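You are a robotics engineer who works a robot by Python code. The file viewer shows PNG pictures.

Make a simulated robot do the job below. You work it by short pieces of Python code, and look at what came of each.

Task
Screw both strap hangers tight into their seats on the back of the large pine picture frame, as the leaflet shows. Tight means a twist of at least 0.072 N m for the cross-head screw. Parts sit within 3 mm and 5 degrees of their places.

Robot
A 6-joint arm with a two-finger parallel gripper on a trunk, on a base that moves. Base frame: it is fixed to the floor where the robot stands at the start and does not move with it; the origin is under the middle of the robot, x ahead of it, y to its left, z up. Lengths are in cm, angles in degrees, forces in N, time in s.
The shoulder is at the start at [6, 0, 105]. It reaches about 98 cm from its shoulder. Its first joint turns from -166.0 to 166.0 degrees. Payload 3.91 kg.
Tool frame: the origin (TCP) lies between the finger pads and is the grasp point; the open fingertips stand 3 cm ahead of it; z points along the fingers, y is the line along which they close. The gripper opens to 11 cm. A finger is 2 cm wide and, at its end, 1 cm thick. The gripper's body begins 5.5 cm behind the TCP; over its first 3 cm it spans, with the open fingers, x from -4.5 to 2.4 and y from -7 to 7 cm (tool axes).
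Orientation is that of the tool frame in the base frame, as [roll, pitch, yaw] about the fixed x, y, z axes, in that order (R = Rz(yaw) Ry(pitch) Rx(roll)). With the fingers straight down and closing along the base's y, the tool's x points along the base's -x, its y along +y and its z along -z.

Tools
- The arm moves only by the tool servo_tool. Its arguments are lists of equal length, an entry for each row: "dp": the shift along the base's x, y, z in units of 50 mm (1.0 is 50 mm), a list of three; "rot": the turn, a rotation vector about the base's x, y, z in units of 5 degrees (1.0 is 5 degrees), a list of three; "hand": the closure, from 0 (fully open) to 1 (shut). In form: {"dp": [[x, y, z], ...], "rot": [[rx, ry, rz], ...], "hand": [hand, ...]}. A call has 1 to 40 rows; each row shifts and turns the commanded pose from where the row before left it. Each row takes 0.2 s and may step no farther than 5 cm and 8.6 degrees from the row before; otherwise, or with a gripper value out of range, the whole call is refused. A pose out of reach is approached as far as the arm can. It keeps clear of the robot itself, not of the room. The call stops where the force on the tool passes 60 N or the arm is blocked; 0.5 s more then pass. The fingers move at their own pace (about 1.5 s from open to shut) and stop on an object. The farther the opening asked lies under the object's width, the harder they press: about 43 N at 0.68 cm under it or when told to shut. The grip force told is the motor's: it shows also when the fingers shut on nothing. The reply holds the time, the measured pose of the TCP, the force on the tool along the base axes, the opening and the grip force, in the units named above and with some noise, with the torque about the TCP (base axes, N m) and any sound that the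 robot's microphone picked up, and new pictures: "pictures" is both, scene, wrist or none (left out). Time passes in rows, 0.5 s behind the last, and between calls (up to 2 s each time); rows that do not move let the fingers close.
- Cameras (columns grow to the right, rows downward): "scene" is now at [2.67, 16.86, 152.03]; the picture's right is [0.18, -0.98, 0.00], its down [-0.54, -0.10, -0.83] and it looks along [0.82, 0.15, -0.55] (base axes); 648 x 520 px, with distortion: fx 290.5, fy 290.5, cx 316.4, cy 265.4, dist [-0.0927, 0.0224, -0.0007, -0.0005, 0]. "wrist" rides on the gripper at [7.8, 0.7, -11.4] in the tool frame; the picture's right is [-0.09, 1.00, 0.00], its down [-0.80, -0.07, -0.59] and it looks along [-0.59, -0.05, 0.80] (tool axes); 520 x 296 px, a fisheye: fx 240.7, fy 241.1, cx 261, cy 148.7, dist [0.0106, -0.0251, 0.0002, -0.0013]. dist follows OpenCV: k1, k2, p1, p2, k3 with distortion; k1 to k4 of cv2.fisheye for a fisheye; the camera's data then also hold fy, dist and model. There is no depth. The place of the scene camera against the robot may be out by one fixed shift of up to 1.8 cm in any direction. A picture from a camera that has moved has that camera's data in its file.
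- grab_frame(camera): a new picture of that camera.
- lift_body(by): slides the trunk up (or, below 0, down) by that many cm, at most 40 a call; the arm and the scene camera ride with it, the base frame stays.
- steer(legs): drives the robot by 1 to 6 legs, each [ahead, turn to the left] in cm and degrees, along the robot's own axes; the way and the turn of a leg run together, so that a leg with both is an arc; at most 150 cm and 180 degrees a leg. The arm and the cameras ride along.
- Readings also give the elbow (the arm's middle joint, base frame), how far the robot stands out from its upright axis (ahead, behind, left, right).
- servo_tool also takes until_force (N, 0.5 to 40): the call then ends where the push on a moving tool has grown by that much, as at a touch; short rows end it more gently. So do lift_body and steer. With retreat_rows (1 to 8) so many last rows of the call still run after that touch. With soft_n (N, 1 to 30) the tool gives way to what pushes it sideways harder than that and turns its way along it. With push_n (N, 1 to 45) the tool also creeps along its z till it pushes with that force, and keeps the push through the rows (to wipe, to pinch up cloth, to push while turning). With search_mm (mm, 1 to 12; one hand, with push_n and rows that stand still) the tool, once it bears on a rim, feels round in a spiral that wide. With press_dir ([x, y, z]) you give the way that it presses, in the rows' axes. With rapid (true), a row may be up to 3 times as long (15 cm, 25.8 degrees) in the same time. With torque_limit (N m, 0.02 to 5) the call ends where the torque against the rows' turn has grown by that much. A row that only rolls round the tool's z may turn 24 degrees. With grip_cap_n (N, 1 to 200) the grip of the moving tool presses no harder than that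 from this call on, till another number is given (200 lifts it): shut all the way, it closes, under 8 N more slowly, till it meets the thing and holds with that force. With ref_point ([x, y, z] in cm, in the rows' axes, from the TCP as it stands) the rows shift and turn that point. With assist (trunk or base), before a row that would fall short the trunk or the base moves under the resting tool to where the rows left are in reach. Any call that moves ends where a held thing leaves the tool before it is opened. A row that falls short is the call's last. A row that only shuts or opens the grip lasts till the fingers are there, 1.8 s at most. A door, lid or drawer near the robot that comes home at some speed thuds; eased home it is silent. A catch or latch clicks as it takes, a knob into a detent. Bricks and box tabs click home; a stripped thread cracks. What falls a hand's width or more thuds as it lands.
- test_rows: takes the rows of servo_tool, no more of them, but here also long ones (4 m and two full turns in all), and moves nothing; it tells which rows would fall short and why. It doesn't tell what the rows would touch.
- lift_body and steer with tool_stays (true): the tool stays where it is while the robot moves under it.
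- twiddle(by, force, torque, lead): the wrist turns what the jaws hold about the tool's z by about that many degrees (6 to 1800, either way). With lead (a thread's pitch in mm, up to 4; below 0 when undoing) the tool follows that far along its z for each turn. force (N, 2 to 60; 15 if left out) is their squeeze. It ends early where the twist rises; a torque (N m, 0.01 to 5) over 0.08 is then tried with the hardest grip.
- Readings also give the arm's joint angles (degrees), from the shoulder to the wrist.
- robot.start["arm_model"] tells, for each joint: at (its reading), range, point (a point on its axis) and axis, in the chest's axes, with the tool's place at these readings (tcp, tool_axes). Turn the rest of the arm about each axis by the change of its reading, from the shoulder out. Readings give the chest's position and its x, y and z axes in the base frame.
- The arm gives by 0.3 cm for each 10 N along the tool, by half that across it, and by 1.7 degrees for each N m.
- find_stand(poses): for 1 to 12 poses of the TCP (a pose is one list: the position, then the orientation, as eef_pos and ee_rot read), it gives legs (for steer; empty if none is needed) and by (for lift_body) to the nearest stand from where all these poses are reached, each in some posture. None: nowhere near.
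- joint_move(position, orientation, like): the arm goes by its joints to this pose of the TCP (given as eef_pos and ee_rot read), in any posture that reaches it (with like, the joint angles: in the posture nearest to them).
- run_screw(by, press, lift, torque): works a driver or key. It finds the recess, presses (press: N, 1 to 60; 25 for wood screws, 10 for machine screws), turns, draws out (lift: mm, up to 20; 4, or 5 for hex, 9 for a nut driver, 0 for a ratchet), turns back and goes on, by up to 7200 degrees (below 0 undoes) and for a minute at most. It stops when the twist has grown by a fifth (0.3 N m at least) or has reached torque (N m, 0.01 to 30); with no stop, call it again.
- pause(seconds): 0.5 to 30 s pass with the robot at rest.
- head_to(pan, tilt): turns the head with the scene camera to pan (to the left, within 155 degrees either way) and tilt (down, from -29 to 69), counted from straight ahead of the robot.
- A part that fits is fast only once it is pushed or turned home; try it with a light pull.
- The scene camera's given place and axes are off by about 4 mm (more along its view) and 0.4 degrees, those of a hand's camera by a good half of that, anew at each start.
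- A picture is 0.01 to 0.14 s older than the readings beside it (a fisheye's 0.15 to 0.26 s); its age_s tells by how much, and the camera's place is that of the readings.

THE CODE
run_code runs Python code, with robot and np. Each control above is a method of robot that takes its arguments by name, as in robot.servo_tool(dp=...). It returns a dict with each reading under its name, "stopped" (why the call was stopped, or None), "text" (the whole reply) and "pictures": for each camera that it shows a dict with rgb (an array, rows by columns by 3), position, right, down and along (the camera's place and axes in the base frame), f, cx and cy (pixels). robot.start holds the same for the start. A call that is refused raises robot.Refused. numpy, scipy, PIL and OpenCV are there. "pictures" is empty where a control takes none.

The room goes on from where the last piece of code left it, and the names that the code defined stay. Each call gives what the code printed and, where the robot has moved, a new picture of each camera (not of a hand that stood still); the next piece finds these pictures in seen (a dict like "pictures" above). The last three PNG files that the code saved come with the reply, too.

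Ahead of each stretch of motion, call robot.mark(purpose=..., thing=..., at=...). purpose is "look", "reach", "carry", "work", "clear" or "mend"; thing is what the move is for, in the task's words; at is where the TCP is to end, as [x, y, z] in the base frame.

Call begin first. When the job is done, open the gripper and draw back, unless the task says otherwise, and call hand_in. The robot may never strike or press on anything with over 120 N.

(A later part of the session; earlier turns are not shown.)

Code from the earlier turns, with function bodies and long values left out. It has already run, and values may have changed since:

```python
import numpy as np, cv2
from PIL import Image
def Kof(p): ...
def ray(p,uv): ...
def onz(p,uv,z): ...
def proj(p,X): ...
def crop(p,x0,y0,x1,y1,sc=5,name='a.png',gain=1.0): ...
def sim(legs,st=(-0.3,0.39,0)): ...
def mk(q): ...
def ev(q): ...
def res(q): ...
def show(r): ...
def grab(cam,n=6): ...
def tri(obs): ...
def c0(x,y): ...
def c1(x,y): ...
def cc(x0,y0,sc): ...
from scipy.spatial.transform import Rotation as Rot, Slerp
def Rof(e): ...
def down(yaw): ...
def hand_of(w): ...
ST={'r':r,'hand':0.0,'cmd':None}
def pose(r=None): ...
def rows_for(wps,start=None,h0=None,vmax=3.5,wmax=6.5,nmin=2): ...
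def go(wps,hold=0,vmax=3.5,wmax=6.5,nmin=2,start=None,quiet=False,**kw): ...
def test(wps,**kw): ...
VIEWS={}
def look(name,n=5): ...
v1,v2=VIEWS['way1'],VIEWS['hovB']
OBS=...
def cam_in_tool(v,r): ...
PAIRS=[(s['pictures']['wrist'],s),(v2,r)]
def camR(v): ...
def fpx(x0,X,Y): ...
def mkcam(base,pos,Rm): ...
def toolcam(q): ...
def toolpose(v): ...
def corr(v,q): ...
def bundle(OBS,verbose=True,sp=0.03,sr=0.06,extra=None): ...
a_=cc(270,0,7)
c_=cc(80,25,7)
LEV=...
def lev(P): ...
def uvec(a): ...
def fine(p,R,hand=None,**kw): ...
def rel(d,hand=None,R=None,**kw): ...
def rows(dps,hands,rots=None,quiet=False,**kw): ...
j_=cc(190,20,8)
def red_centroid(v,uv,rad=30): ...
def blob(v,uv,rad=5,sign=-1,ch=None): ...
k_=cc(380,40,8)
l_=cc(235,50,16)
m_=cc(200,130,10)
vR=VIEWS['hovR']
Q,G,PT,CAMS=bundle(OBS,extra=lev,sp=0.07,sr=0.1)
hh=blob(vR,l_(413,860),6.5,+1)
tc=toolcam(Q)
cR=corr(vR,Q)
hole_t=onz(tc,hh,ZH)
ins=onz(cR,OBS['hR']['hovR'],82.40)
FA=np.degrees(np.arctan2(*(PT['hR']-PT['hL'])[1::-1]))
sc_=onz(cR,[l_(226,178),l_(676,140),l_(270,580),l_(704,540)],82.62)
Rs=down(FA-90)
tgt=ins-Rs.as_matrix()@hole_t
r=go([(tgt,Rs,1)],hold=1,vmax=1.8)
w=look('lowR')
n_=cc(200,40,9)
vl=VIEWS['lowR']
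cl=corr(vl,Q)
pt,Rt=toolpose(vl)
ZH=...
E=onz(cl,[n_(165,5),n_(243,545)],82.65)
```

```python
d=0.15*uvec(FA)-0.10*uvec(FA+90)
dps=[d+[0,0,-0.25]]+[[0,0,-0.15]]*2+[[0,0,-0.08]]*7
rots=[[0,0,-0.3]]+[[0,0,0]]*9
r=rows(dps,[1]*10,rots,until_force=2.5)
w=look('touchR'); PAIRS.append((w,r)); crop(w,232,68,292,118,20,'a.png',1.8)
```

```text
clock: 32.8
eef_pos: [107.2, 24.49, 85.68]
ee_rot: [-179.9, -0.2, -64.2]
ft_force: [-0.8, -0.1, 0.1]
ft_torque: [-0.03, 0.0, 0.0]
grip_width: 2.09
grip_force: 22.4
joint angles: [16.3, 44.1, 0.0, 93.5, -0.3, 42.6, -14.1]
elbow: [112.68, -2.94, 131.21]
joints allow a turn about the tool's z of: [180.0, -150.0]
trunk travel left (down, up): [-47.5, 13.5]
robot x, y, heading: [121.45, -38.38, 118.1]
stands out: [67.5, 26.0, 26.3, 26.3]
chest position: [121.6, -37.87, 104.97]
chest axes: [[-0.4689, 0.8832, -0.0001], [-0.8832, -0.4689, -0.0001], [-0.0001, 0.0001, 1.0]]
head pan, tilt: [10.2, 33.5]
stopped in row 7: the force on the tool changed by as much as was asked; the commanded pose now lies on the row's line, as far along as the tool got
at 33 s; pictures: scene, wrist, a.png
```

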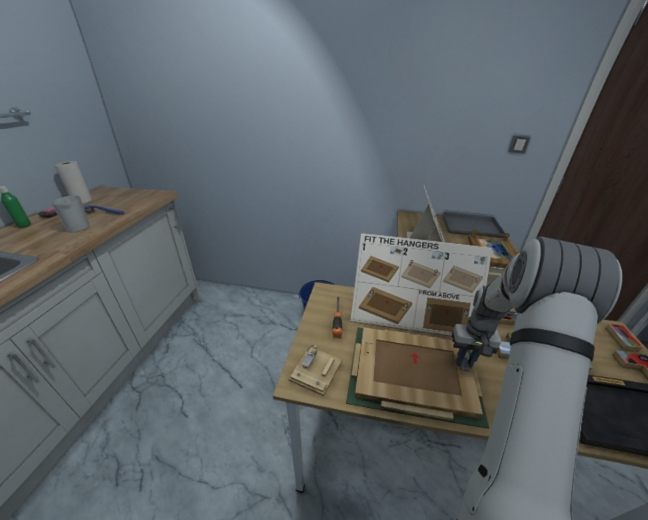

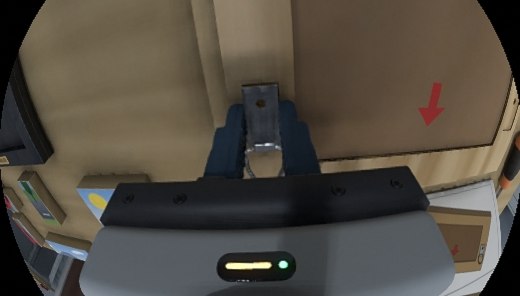

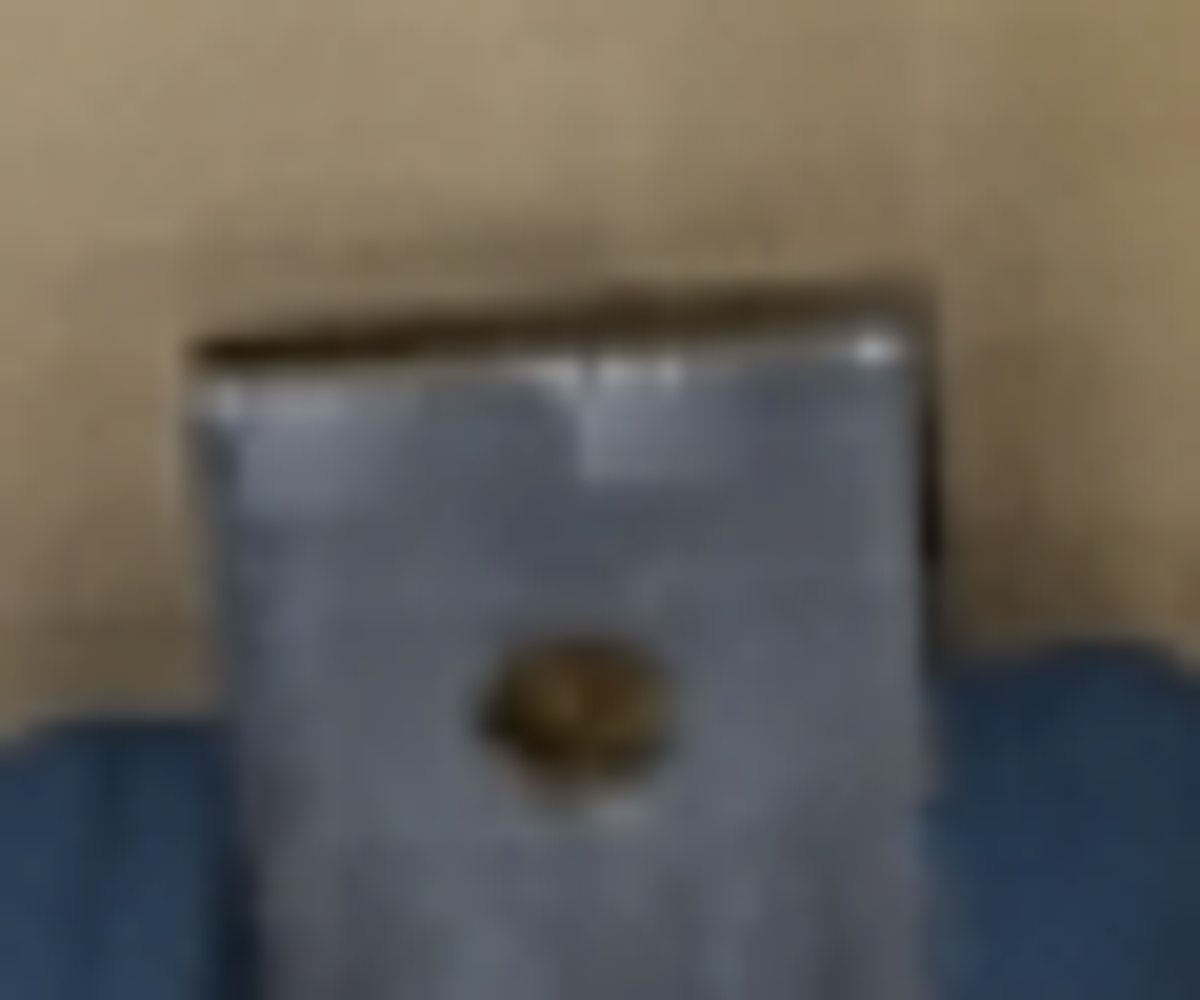

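```python
o_=cc(232,68,20); vt=VIEWS['touchR']; ct=corr(vt,Q); pt,Rt=toolpose(vt); ZF=82.63
for ZH in (2.45,2.6,2.75):
    S_=onz(ct,[o_(183,336),o_(937,272)],ZF); Pl=pt+onz(tc,[o_(192,388),o_(912,335)],ZH)@Rt.T
    d=S_.mean(0)-Pl.mean(0); print(ZH,'seat w',np.linalg.norm(S_[0]-S_[1]),'plate w',np.linalg.norm(Pl[0]-Pl[1]),'dU',d@uvec(FA),'dV',d@uvec(FA+90),S_.mean(0))
def edge_pts(v,pa,pb,n=25,half=3.0,ch=None,sign=0):
    g=v['f32'].mean(2) if ch is None else v['f32'][...,ch]
    from scipy.ndimage import map_coordinates
    pa,pb=np.array(pa,float),np.array(pb,float); t=(pb-pa)/np.linalg.norm(pb-pa); nn=np.array([-t[1],t[0]]); ss=np.arange(-half,half+.01,.1); out=[]
    for a in np.linspace(0,1,n):
        c=pa+a*(pb-pa); P=c+ss[:,None]*nn; I=map_coordinates(g,[P[:,1],P[:,0]],order=3,mode='nearest'); dI=np.gradient(I); dI=np.abs(dI) if sign==0 else sign*dI
        out.append(c+ss[np.argmax(dI)]*nn)
    return np.array(out)
def edge_dir(cam,v,pa,pb,z,**k):
    E=onz(cam,edge_pts(v,pa,pb,**k),z); c=E.mean(0); _,_,vt_=np.linalg.svd(E-c); d=vt_[0]*np.sign(vt_[0]@(E[-1]-E[0])); return c,np.degrees(np.arctan2(d[1],d[0]))
print('inner edge',edge_dir(ct,vt,(291.5,5),(294.5,92),ZF))
print('plate L',edge_dir(ct,vt,o_(205,450),o_(228,680),pt[2]-2.55,half=1.5), 'tool',np.degrees(np.arctan2(-Rt[1,0],-Rt[0,0])))
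```

```text
2.45 seat w 2.4101971091930783 plate w 2.2140665578063667 dU -0.014991658895296762 dV 0.041119407854775726 [108.149  22.6    82.63 ]
2.6 seat w 2.4101971091930783 plate w 2.238017773669732 dU -0.02186574918798261 dV -0.01691391736345683 [108.149  22.6    82.63 ]
2.75 seat w 2.4101971091930783 plate w 2.2619689895330817 dU -0.028739839480682774 dV -0.07494724258168631 [108.149  22.6    82.63 ]
inner edge (array([107.071,  19.799,  82.63 ]), np.float64(115.85466525415076))
plate L (array([108.859,  23.617,  83.132]), np.float64(113.53501437114667)) tool 115.74915353485486
at 33 s; pictures: none, as the robot has not moved
```

```python
ST['cmd']=(np.array([107.24,24.57,85.68]),down(FA-90-0.3))
robot.mark(purpose="clear",thing="strap hanger",at=[107.2,24.5,89.0])
r=rows([[0,0,0]],[hand_of(3.4)])
w=look('relR'); crop(w,215,65,315,185,10,'a.png',1.5)
```

```text
clock: 34.1
eef_pos: [107.19, 24.49, 85.68]
ee_rot: [-179.9, -0.1, -64.2]
ft_force: [0.8, 2.4, 2.0]
mean force: [0.33, 0.31, 1.01]
ft_torque: [0.08, 0.02, -0.06]
grip_width: 3.37
grip_force: 0.0
joint angles: [16.3, 44.1, 0.0, 93.6, -0.2, 42.4, -14.1]
elbow: [112.68, -2.94, 131.21]
joints allow a turn about the tool's z of: [180.0, -150.0]
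trunk travel left (down, up): [-47.5, 13.5]
robot x, y, heading: [121.45, -38.38, 118.1]
stands out: [67.5, 26.0, 26.3, 26.3]
chest position: [121.61, -37.86, 104.98]
chest axes: [[-0.4689, 0.8832, -0.0001], [-0.8832, -0.4689, 0.0001], [0.0, 0.0001, 1.0]]
head pan, tilt: [10.2, 33.5]
at 34 s; pictures: scene, wrist, a.png
```

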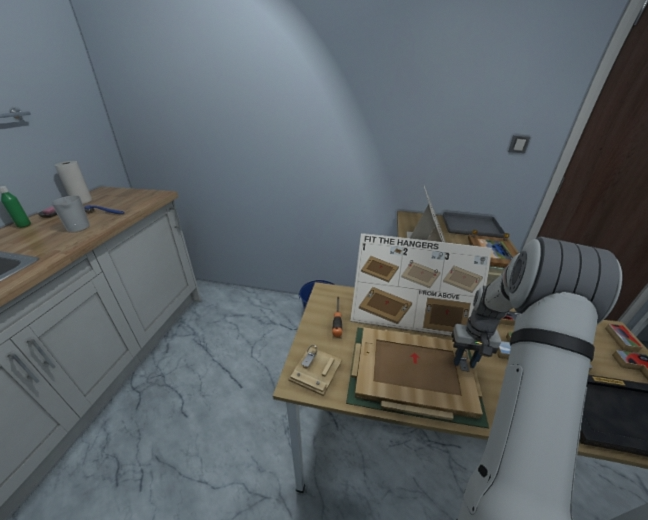

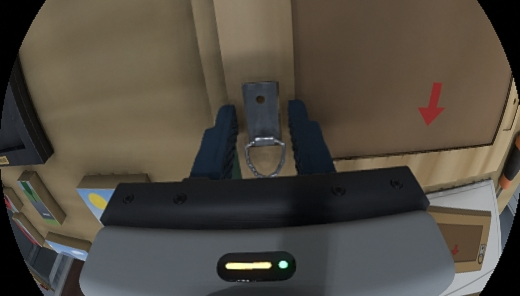

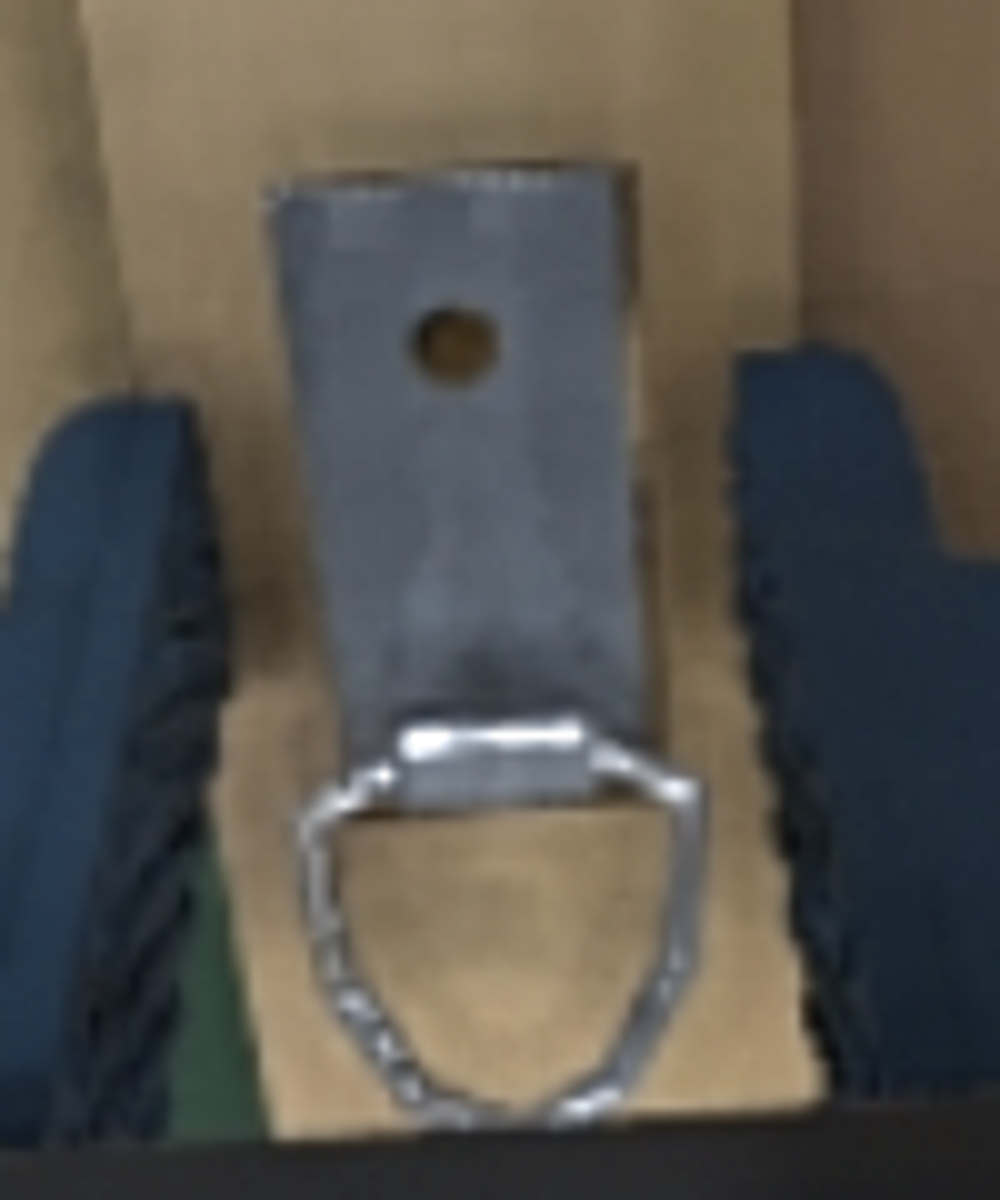

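```python
w=look('relR',12)
crop(w,232,72,292,152,16,'a.png',1.8)
cr=corr(w,Q)
def rect(cam,v,c,z,ang,wU=6,wV=8,res=0.008,gain=1.6):
    u=np.arange(-wU/2,wU/2,res); vv=np.arange(wV/2,-wV/2,-res); UU,VV=np.meshgrid(u,vv)
    P=np.array([c[0],c[1],z])+UU.reshape(-1,1)*uvec(ang)+VV.reshape(-1,1)*uvec(ang+90)
    m=proj(cam,P).astype(np.float32).reshape(len(vv),len(u),2)
    return np.clip(cv2.remap(v['f32'],m[...,0],m[...,1],cv2.INTER_CUBIC)*gain,0,255).astype(np.uint8)
cen=np.array([108.149,22.6,0])+uvec(FA+90)*2.5
A=rect(corr(vR,Q),vR,cen+[-0.08,-0.12,0],ZF,FA,4,7.5); B=rect(cr,w,cen,ZF,FA,4,7.5); C=rect(ct,vt,cen,ZF,FA,4,7.5)
Image.fromarray(np.hstack([A,C,B])).save('b.png')
```

```text
at 34 s; pictures: a.png, b.png
```

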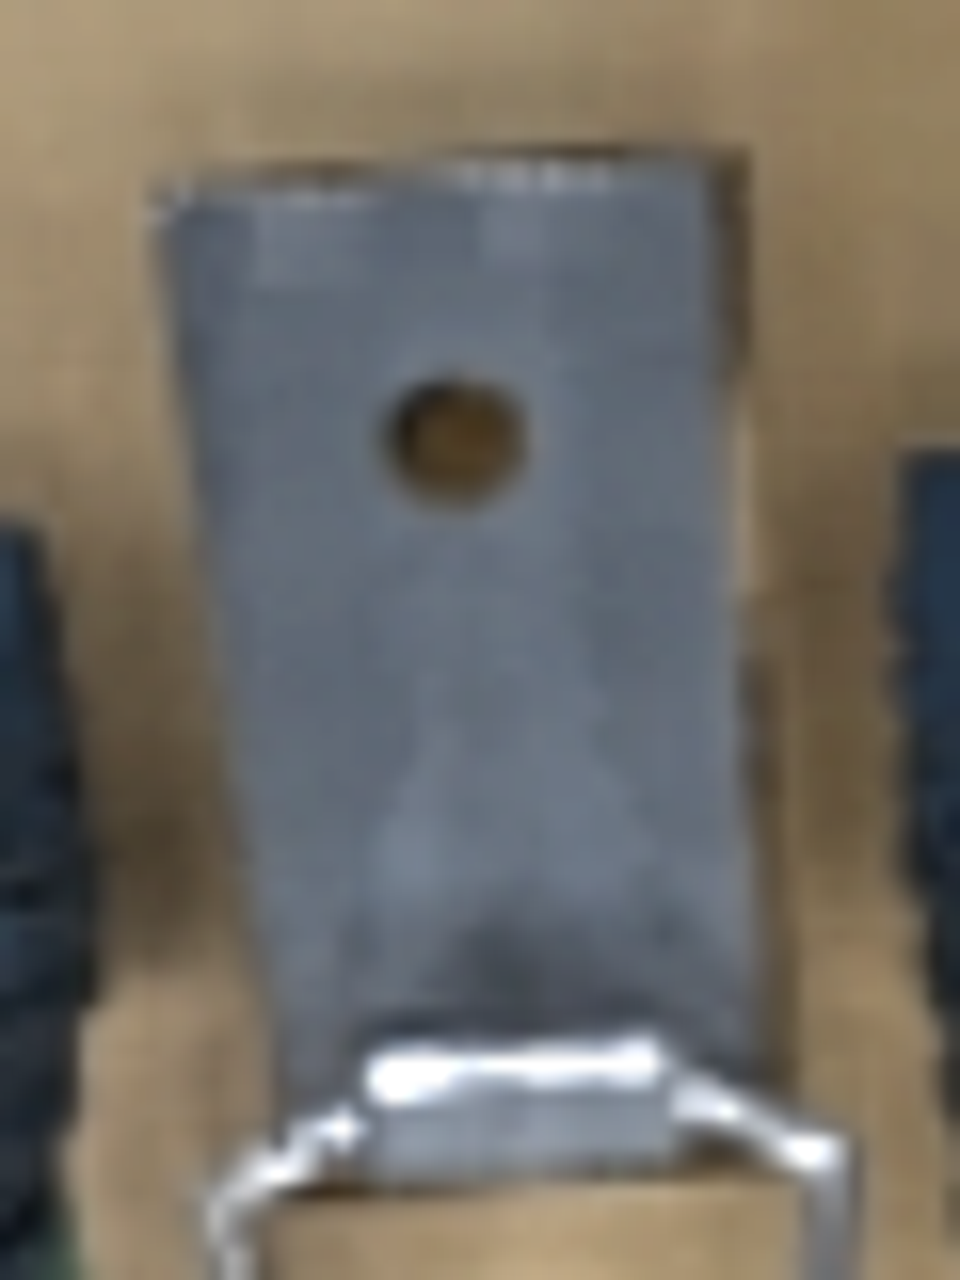

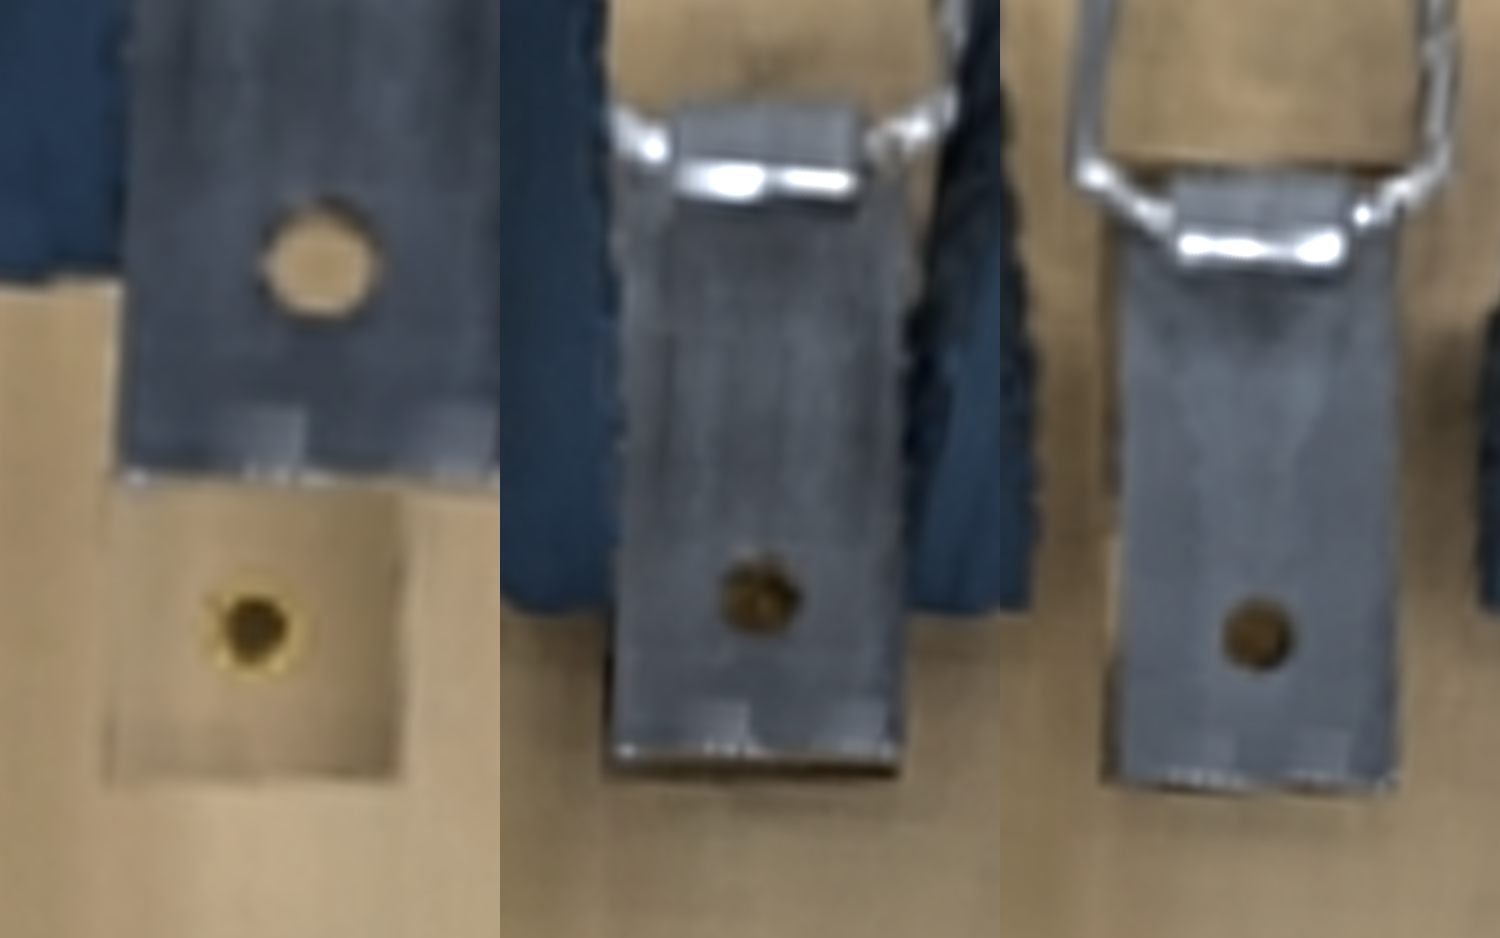

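```python
p,R0=ST['cmd']
gA=np.array([70.42,-2.2,0])+uvec(101.9)*1.1
robot.mark(purpose="reach",thing="second strap hanger",at=[gA[0],gA[1],84.4])
mid=p+(gA-p)*np.array([0.25,0.25,0])+[0,0,4.5]
r=go([(p+[0,0,3.2],R0,hand_of(3.4)),(mid,down(-68),hand_of(4.2))],vmax=2.5)
w=look('sideR',8); PAIRS.append((w,r)); u=proj(corr(w,Q),[cen[0],cen[1],82.6])[0]; print(u)
crop(w,int(u[0])-40,int(u[1])-35,int(u[0])+40,int(u[1])+40,14,'a.png',1.5)
Image.fromarray(np.hstack([rect(corr(w,Q),w,cen,ZF,FA,4,7.5),B])).save('b.png')
```

```text
clock: 36.6
eef_pos: [97.94, 17.85, 90.22]
ee_rot: [-179.7, 0.1, -68.1]
ft_force: [-0.1, 0.0, -1.3]
ft_torque: [0.03, -0.02, -0.06]
grip_width: 4.51
grip_force: 0.0
joint angles: [5.4, 35.9, 0.0, 100.9, -0.2, 43.1, 0.8]
elbow: [108.75, -7.98, 135.23]
joints allow a turn about the tool's z of: [170.0, -170.0]
trunk travel left (down, up): [-47.5, 13.5]
robot x, y, heading: [121.45, -38.38, 118.1]
stands out: [65.4, 26.0, 26.3, 26.3]
chest position: [121.6, -37.86, 104.97]
chest axes: [[-0.4689, 0.8833, -0.0002], [-0.8833, -0.4689, 0.0], [-0.0001, 0.0002, 1.0]]
head pan, tilt: [10.2, 33.5]
[154.784 130.568]
at 37 s; pictures: scene, wrist, a.png, b.png
```

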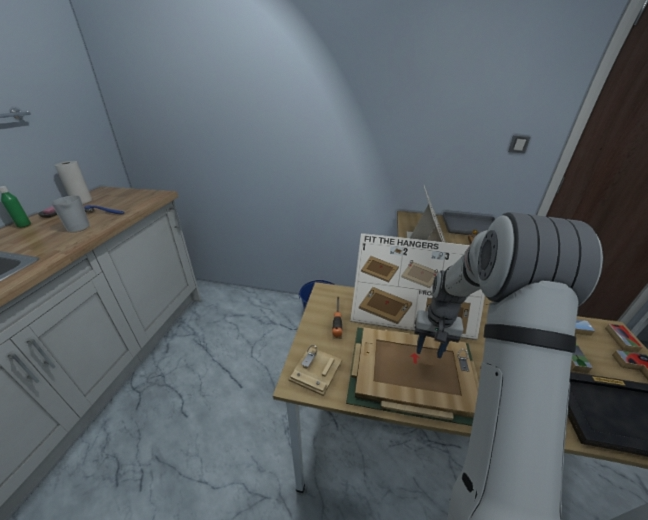

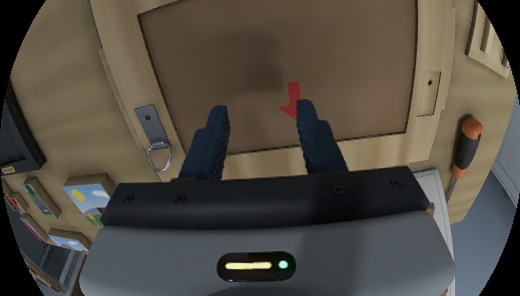

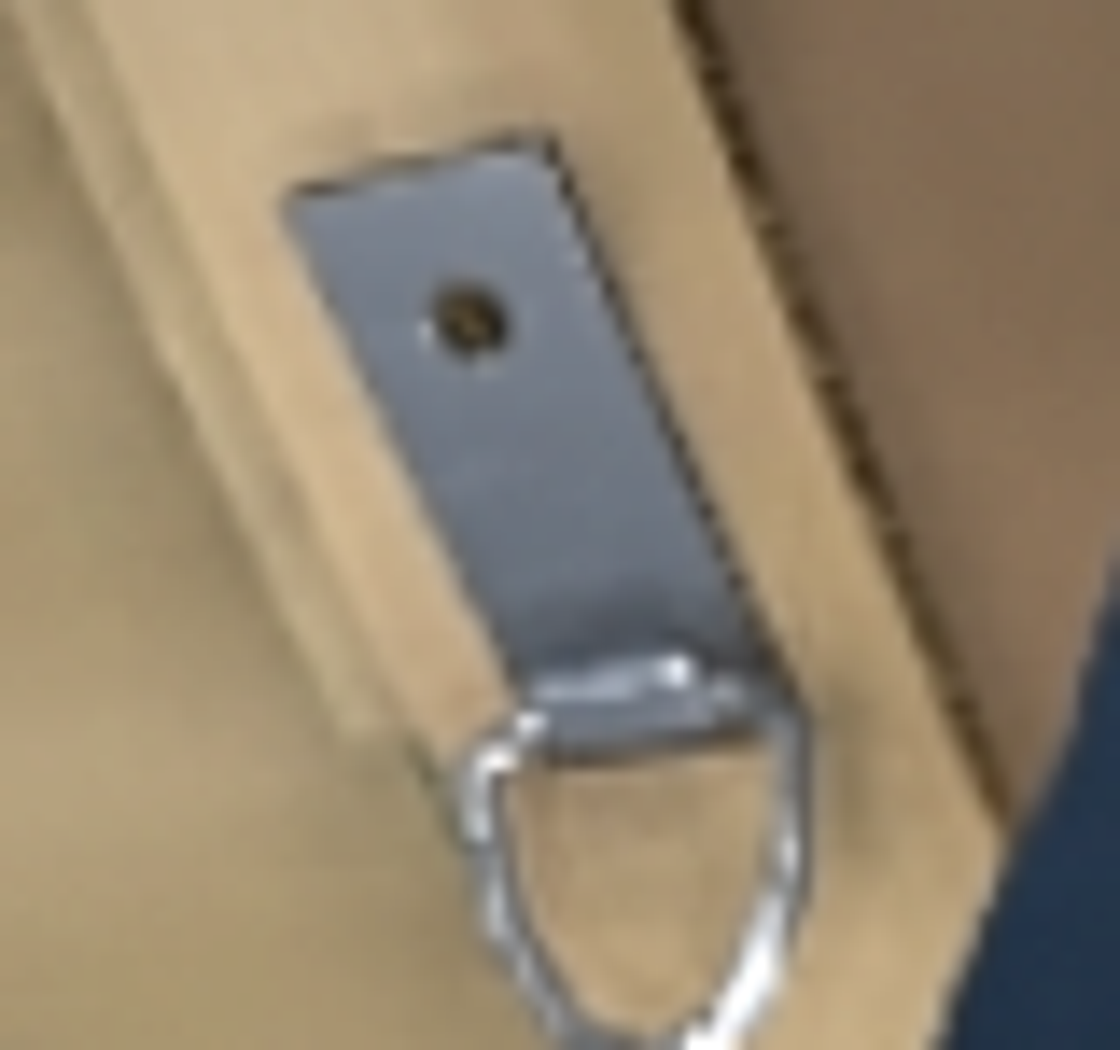

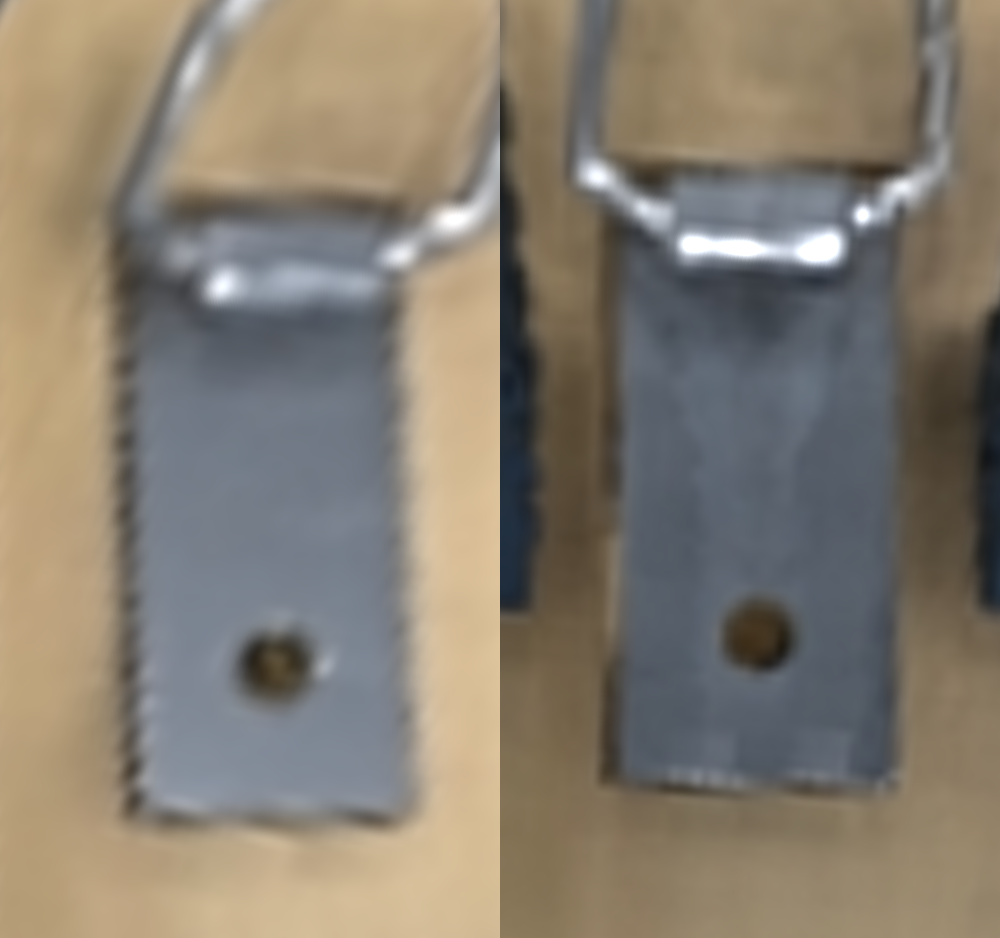

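```python
gA[2]=84.42
RA=down(-78.1); hA=hand_of(4.2)
r=go([(gA+[2,1,5.0],RA,hA),(gA+[0,0,3.2],RA,hA),(gA,RA,hA)],hold=2,vmax=2.8)
w=look('grA'); PAIRS.append((w,r)); crop(w,200,10,370,160,8,'a.png',1.3)
```

```text
clock: 40.3
eef_pos: [70.24, -1.13, 84.5]
ee_rot: [-179.8, -0.2, -77.9]
ft_force: [0.2, 0.0, 0.7]
mean force: [-0.83, -0.1, -0.38]
ft_torque: [0.0, 0.01, -0.01]
grip_width: 4.18
grip_force: 0.0
joint angles: [-29.2, 45.1, 0.0, 94.1, 0.0, 41.0, 45.1]
elbow: [92.74, -15.81, 130.69]
joints allow a turn about the tool's z of: [120.0, -210.0]
trunk travel left (down, up): [-47.5, 13.5]
robot x, y, heading: [121.45, -38.38, 118.1]
stands out: [62.6, 26.0, 34.3, 26.3]
chest position: [121.6, -37.87, 104.98]
chest axes: [[-0.4689, 0.8833, -0.0001], [-0.8833, -0.4689, 0.0], [-0.0001, 0.0001, 1.0]]
head pan, tilt: [10.2, 33.5]
at 40 s; pictures: scene, wrist, a.png
```

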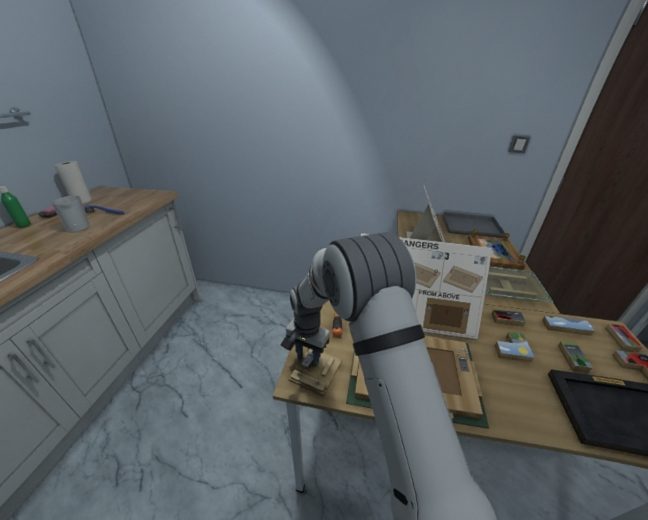

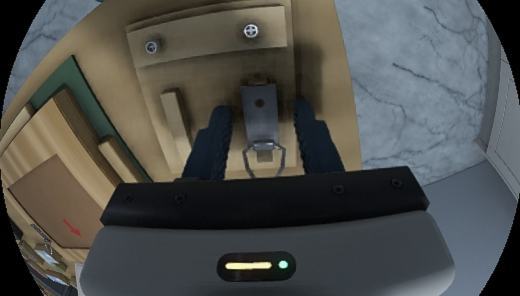

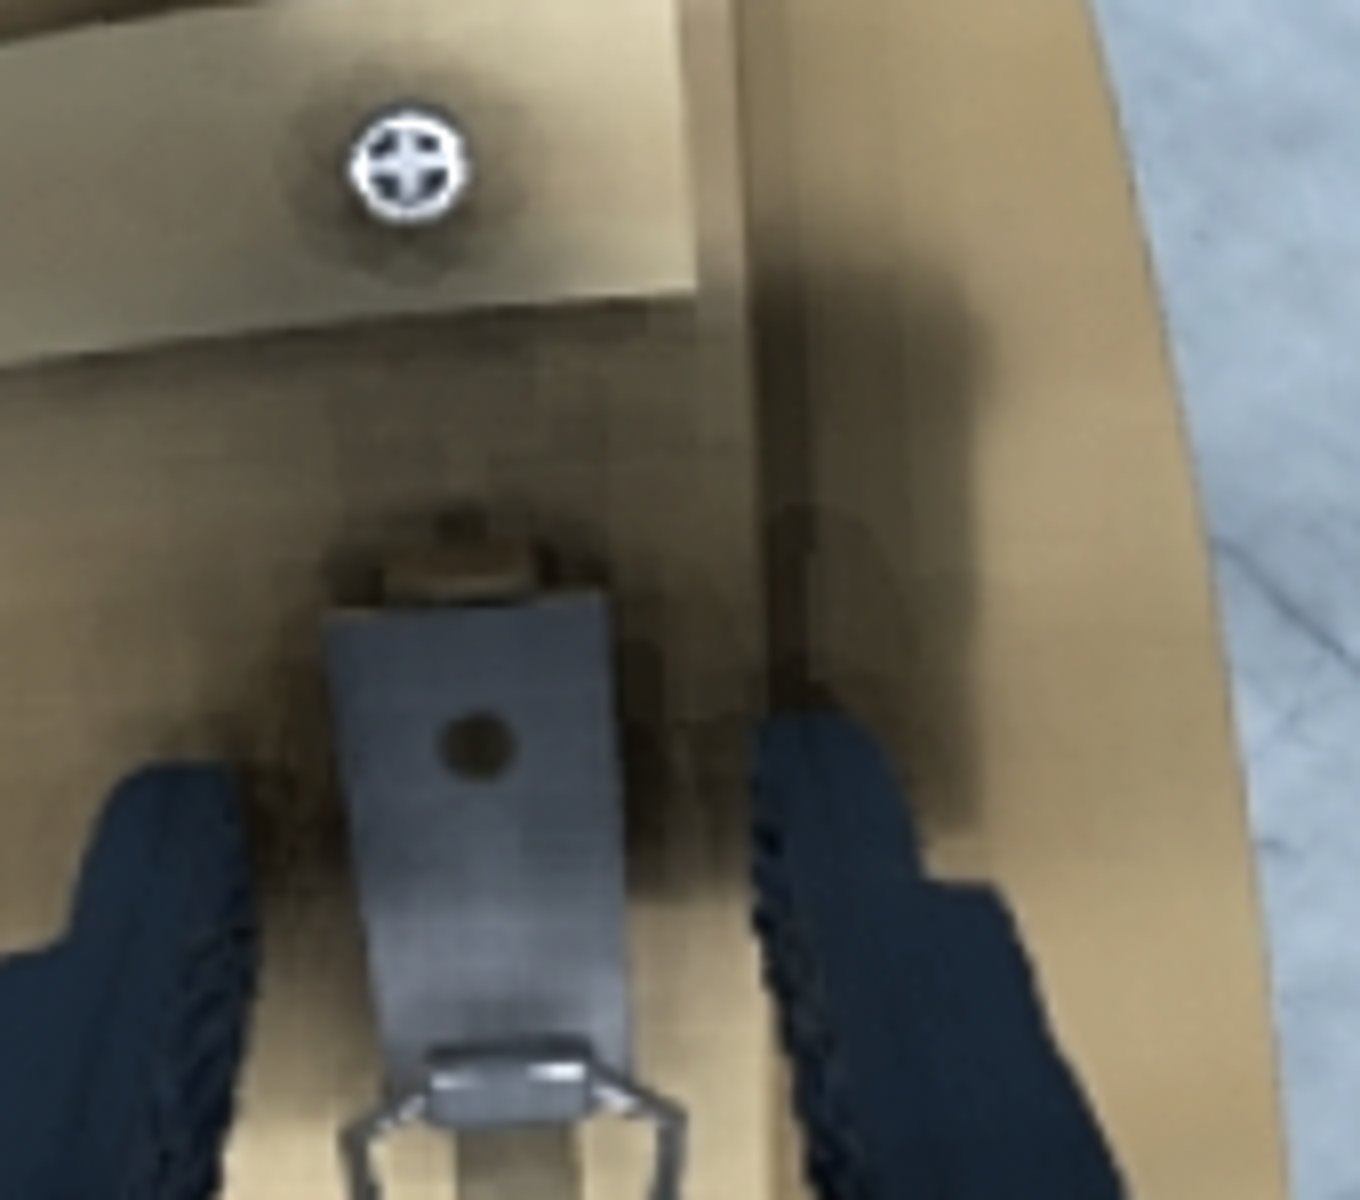

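```python
r=rows([[0,0,0]]*2,[1,1],grip_cap_n=25,quiet=True); show(r)
if 1.9<r['grip_width']<2.3 and r['grip_force']>15:
    p,R0=ST['cmd']; FA=26.05; Rs=down(FA-90)
    gL=np.array([82.86,11.45,85.65])+uvec(FA+90)*1.05
    robot.mark(purpose="carry",thing="second strap hanger",at=gL.tolist())
    r=go([(p+[0,0,3.0],R0,1),(p+[2,2,5.5],R0,1),(gL+[0,0,4.5],Rs,1)],hold=2,vmax=2.5)
    w=look('hovL'); PAIRS.append((w,r)); crop(w,200,40,330,170,9,'a.png',1.5)
```

```text
{'stopped': None, 'clock': 41.9, 'eef_pos': [70.25, -1.16, 84.53], 'ee_rot': [-179.9, 0.0, -78.0], 'ft_force': [-0.4, 1.0, -0.1], 'ft_torque': [-0.01, -0.04, -0.01], 'grip_width': 2.1, 'grip_force': 24.7, 'joint angles': [-29.3, 45.0, 0.0, 94.4, -0.2, 40.7, 45.3], 'robot x, y, heading': [121.45, -38.38, 118.1]}
clock: 44.6
eef_pos: [82.39, 12.26, 90.35]
ee_rot: [-179.9, -0.1, -64.1]
ft_force: [-0.4, -0.2, -0.2]
mean force: [0.14, 0.36, -0.68]
ft_torque: [-0.01, 0.01, 0.0]
grip_width: 2.1
grip_force: 24.5
joint angles: [-11.3, 39.3, 0.0, 94.1, -0.1, 46.6, 13.4]
elbow: [100.82, -10.73, 133.73]
joints allow a turn about the tool's z of: [160.0, -180.0]
trunk travel left (down, up): [-47.5, 13.5]
robot x, y, heading: [121.45, -38.38, 118.1]
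stands out: [67.9, 26.0, 26.3, 26.3]
chest position: [121.59, -37.87, 104.97]
chest axes: [[-0.4689, 0.8833, -0.0001], [-0.8833, -0.4689, -0.0001], [-0.0002, 0.0001, 1.0]]
head pan, tilt: [10.2, 33.5]
at 45 s; pictures: scene, wrist, a.png
```

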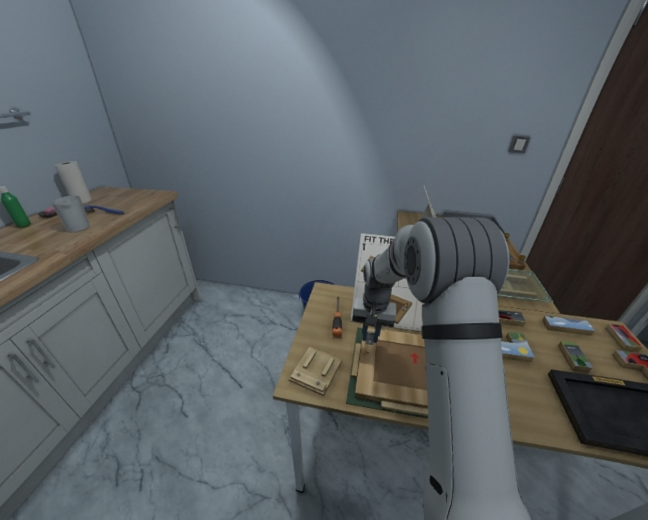

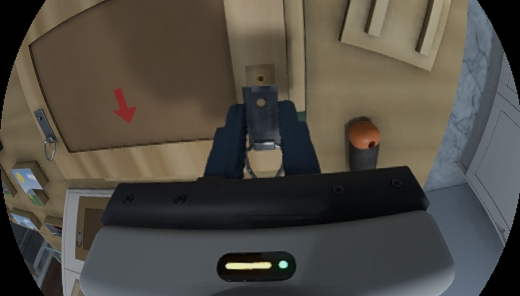

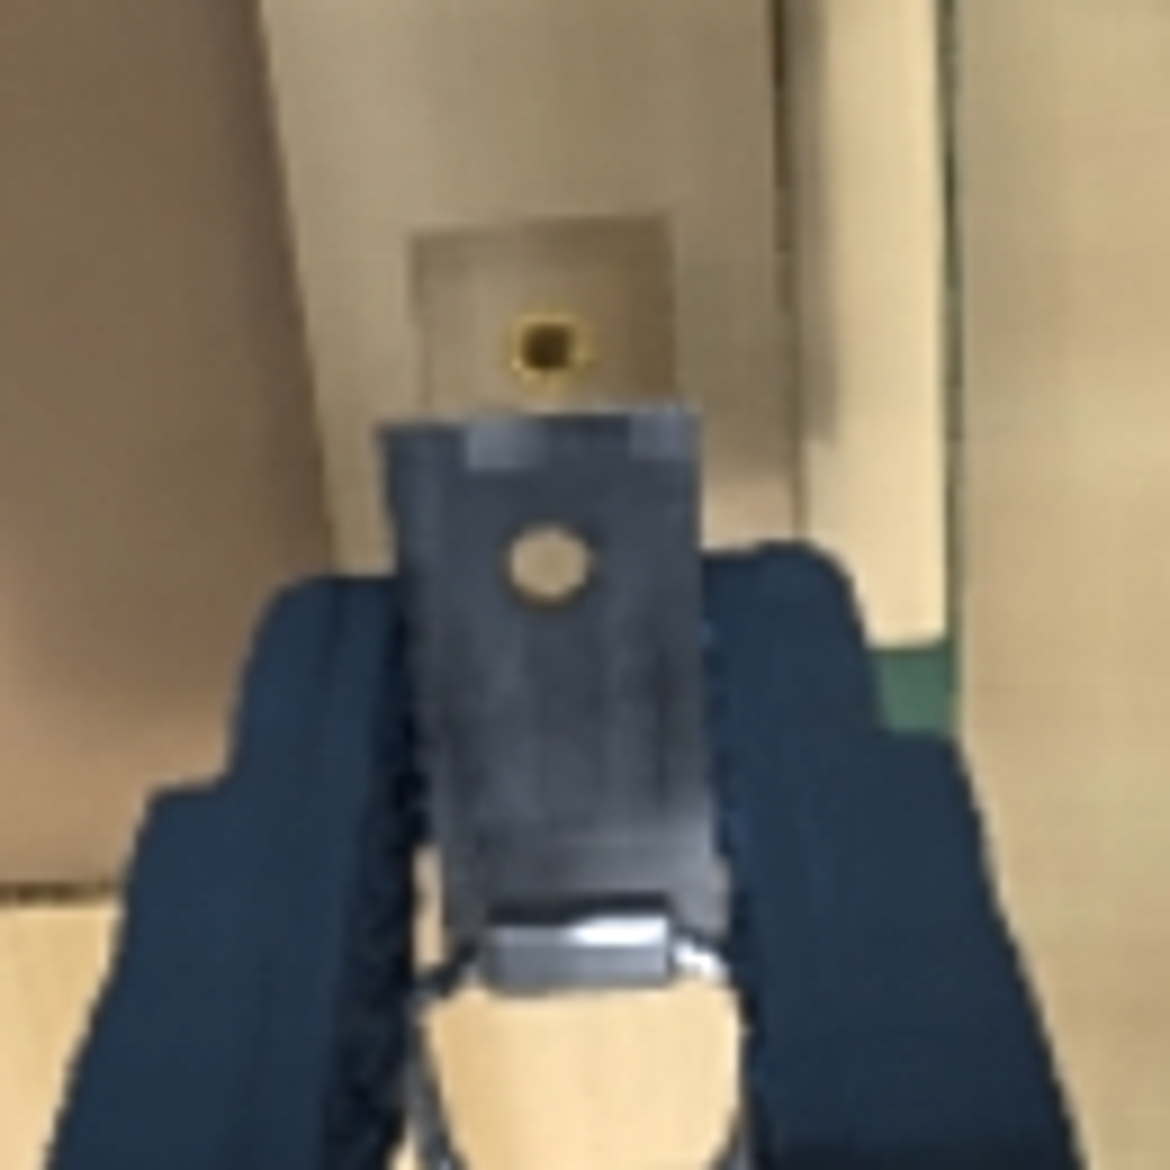

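```python
vL=VIEWS['hovL']; cL=corr(vL,Q); pt,Rt=toolpose(vL)
hh2=blob(vL,n_(550,564),6.5,+1); insL_px=blob(vL,n_(548,349),4.5); print(hh2,insL_px)
ZH=2.8; hole_t2=onz(tc,hh2,ZH); insL=onz(cL,insL_px,82.40); hw=pt+Rt@hole_t2
S_=onz(cL,[n_(410,236),n_(669,212)],ZF); print('seat front rel insert',(S_.mean(0)-insL)@uvec(FA),(S_.mean(0)-insL)@uvec(FA+90))
print('edge',edge_dir(cL,vL,n_(262,10),n_(332,560),ZF)[1],'tool',np.degrees(np.arctan2(-Rt[1,0],-Rt[0,0])))
d=insL-hw; d[2]=0; print(insL,hw,'dU',d@uvec(FA),'dV',d@uvec(FA+90), 'cmd-meas',ST['cmd'][0]-pt)
p,R0=ST['cmd']; tgt=p+d; tgt[2]=86.1
r=go([(tgt,R0,1)],hold=2,vmax=1.8)
w=look('lowL'); PAIRS.append((w,r)); crop(w,232,68,292,118,20,'a.png',1.8)
```

```text
(np.float64(260.4477912146532), np.float64(102.03774183002504)) (np.float64(260.42972633899586), np.float64(78.20744267740244))
seat front rel insert -0.03523968929533409 -1.2933384538224832
edge 115.67197462603448 tool 115.83536952272982
[82.813 11.474 82.4  ] [82.852 11.316 87.444] dU 0.034955998510661446 dV 0.1590906786288712 cmd-meas [ 0.015  0.152 -0.093]
clock: 46.1
eef_pos: [82.4, 12.15, 86.29]
ee_rot: [-179.9, -0.2, -64.1]
ft_force: [-1.1, -1.0, -0.1]
mean force: [0.58, -0.16, -0.45]
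ft_torque: [0.03, -0.02, 0.01]
grip_width: 2.1
grip_force: 24.4
joint angles: [-11.2, 43.1, 0.0, 94.5, -0.1, 42.5, 13.4]
elbow: [99.89, -9.21, 131.56]
joints allow a turn about the tool's z of: [160.0, -180.0]
trunk travel left (down, up): [-47.5, 13.5]
robot x, y, heading: [121.45, -38.38, 118.1]
stands out: [68.1, 26.0, 26.3, 26.3]
chest position: [121.6, -37.86, 104.98]
chest axes: [[-0.4689, 0.8833, -0.0001], [-0.8833, -0.4689, 0.0], [-0.0001, 0.0001, 1.0]]
head pan, tilt: [10.2, 33.5]
at 46 s; pictures: scene, wrist, a.png
```

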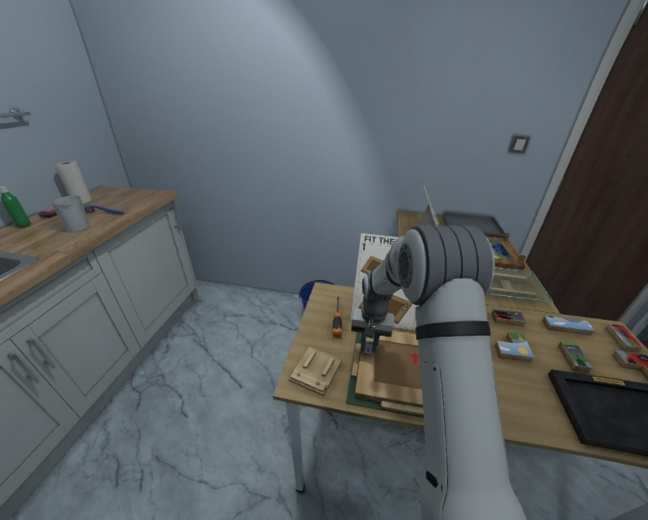

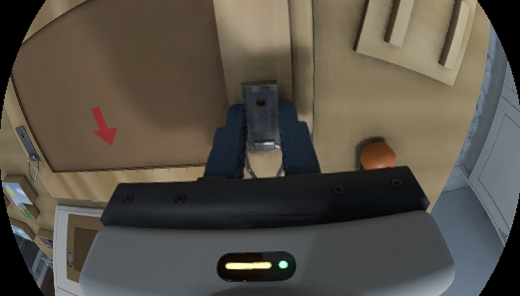

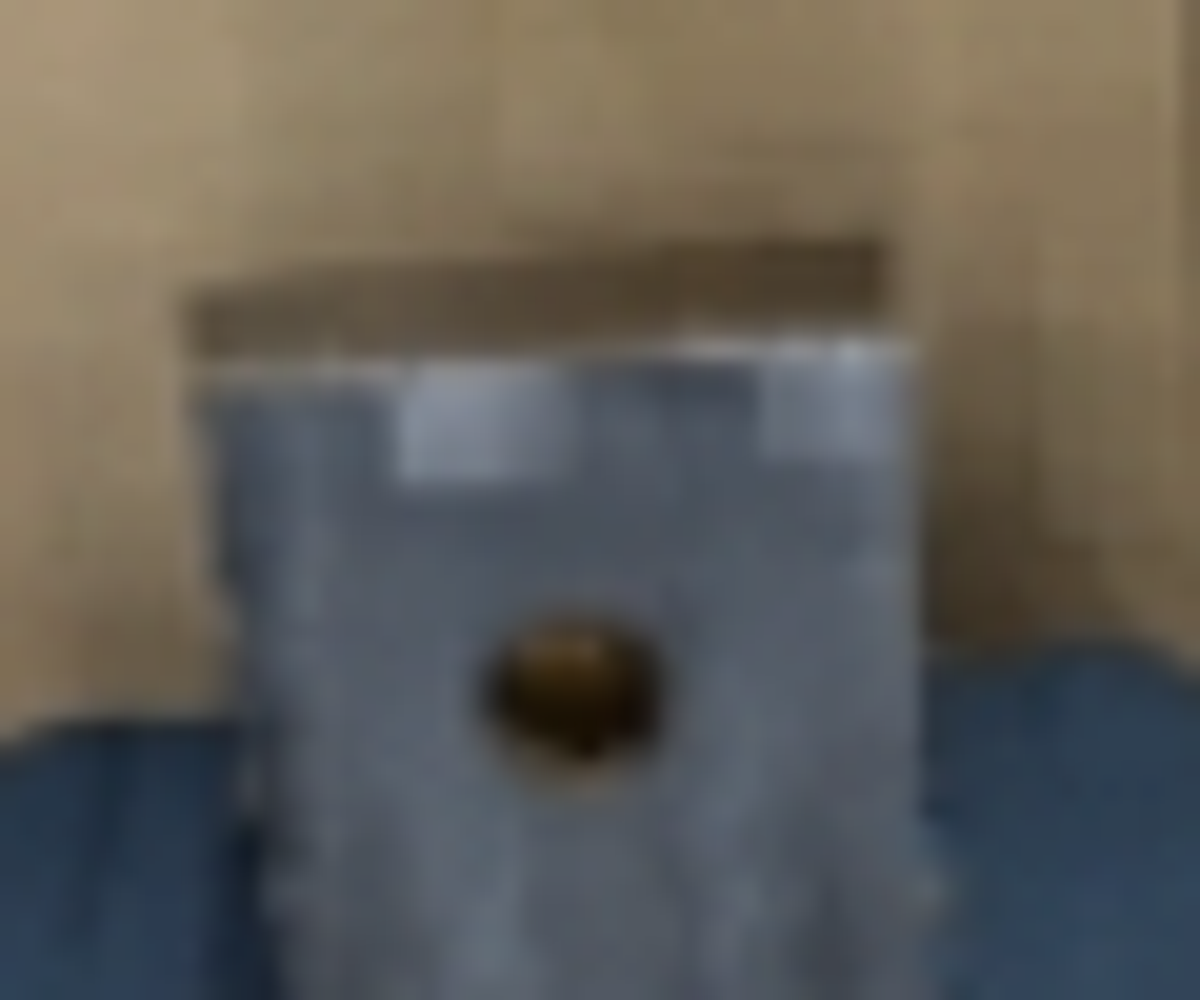

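```python
def seat_off(v,Sa,Sb,Pa,Pb):
    c=corr(v,Q); pt,Rt=toolpose(v)
    for ZH in (2.75,2.9):
        S_=onz(c,[Sa,Sb],ZF); Pl=pt+onz(tc,[Pa,Pb],ZH)@Rt.T
        d=S_.mean(0)-Pl.mean(0); print(ZH,'seat w %.2f plate w %.2f dU %.3f dV(+0.1) %.3f'%(np.linalg.norm(S_[0]-S_[1]),np.linalg.norm(Pl[0]-Pl[1]),d@uvec(FA),d@uvec(FA+90)+0.1),S_.mean(0))
seat_off(w,o_(180,285),o_(890,232),o_(190,372),o_(915,325)); print(ST['cmd'][0],toolpose(w)[0])
```

```text
2.75 seat w 2.36 plate w 2.27 dU 0.073 dV(+0.1) 0.151 [83.433 10.378 82.63 ]
2.9 seat w 2.36 plate w 2.30 dU 0.066 dV(+0.1) 0.093 [83.433 10.378 82.63 ]
[82.36  12.552 86.1  ] [82.405 12.34  86.354]
at 46 s; pictures: none, as the robot has not moved
```

```python
print(w['spread'],toolpose(seen['wrist'])[0])
w2=look('lowL2',8); print(toolpose(w2)[0],w2['spread'])
print(cv2.phaseCorrelate(w['f32'][0:120,330:450,1].astype(float),w2['f32'][0:120,330:450,1].astype(float)))
for v_,r_ in PAIRS: print(toolpose(v_)[0]-np.array(r_['eef_pos']),(Rot.from_matrix(toolpose(v_)[1])*Rof(r_['ee_rot']).inv()).as_rotvec(degrees=True))
crop(w2,232,68,292,118,20,'a.png',1.8)
```

```text
[0. 0. 0.] [82.405 12.34  86.354]
[82.405 12.34  86.354] [0. 0. 0.]
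((0.011711489918468487, -0.004533971089067279), 0.9952072185971421)
[-0.092 -0.023  0.103] [ 0.097  0.05  -0.064]
[0.001 0.013 0.049] [ 0.069 -0.086  0.063]
[ 0.037 -0.065 -0.093] [-0.115  0.038 -0.18 ]
[-0.025 -0.007 -0.054] [-0.018 -0.142  0.067]
[ 0.165  0.082 -0.037] [-0.055 -0.103 -0.073]
[-0.033  0.196  0.002] [-0.087 -0.02  -0.051]
[ 0.137  0.021 -0.077] [-0.216  0.11  -0.092]
[-0.072  0.009 -0.041] [-0.035 -0.089 -0.144]
[-0.006 -0.018 -0.107] [ 0.021  0.047 -0.065]
[0.005 0.19  0.064] [ 0.073  0.017 -0.191]
at 46 s; pictures: a.png
```

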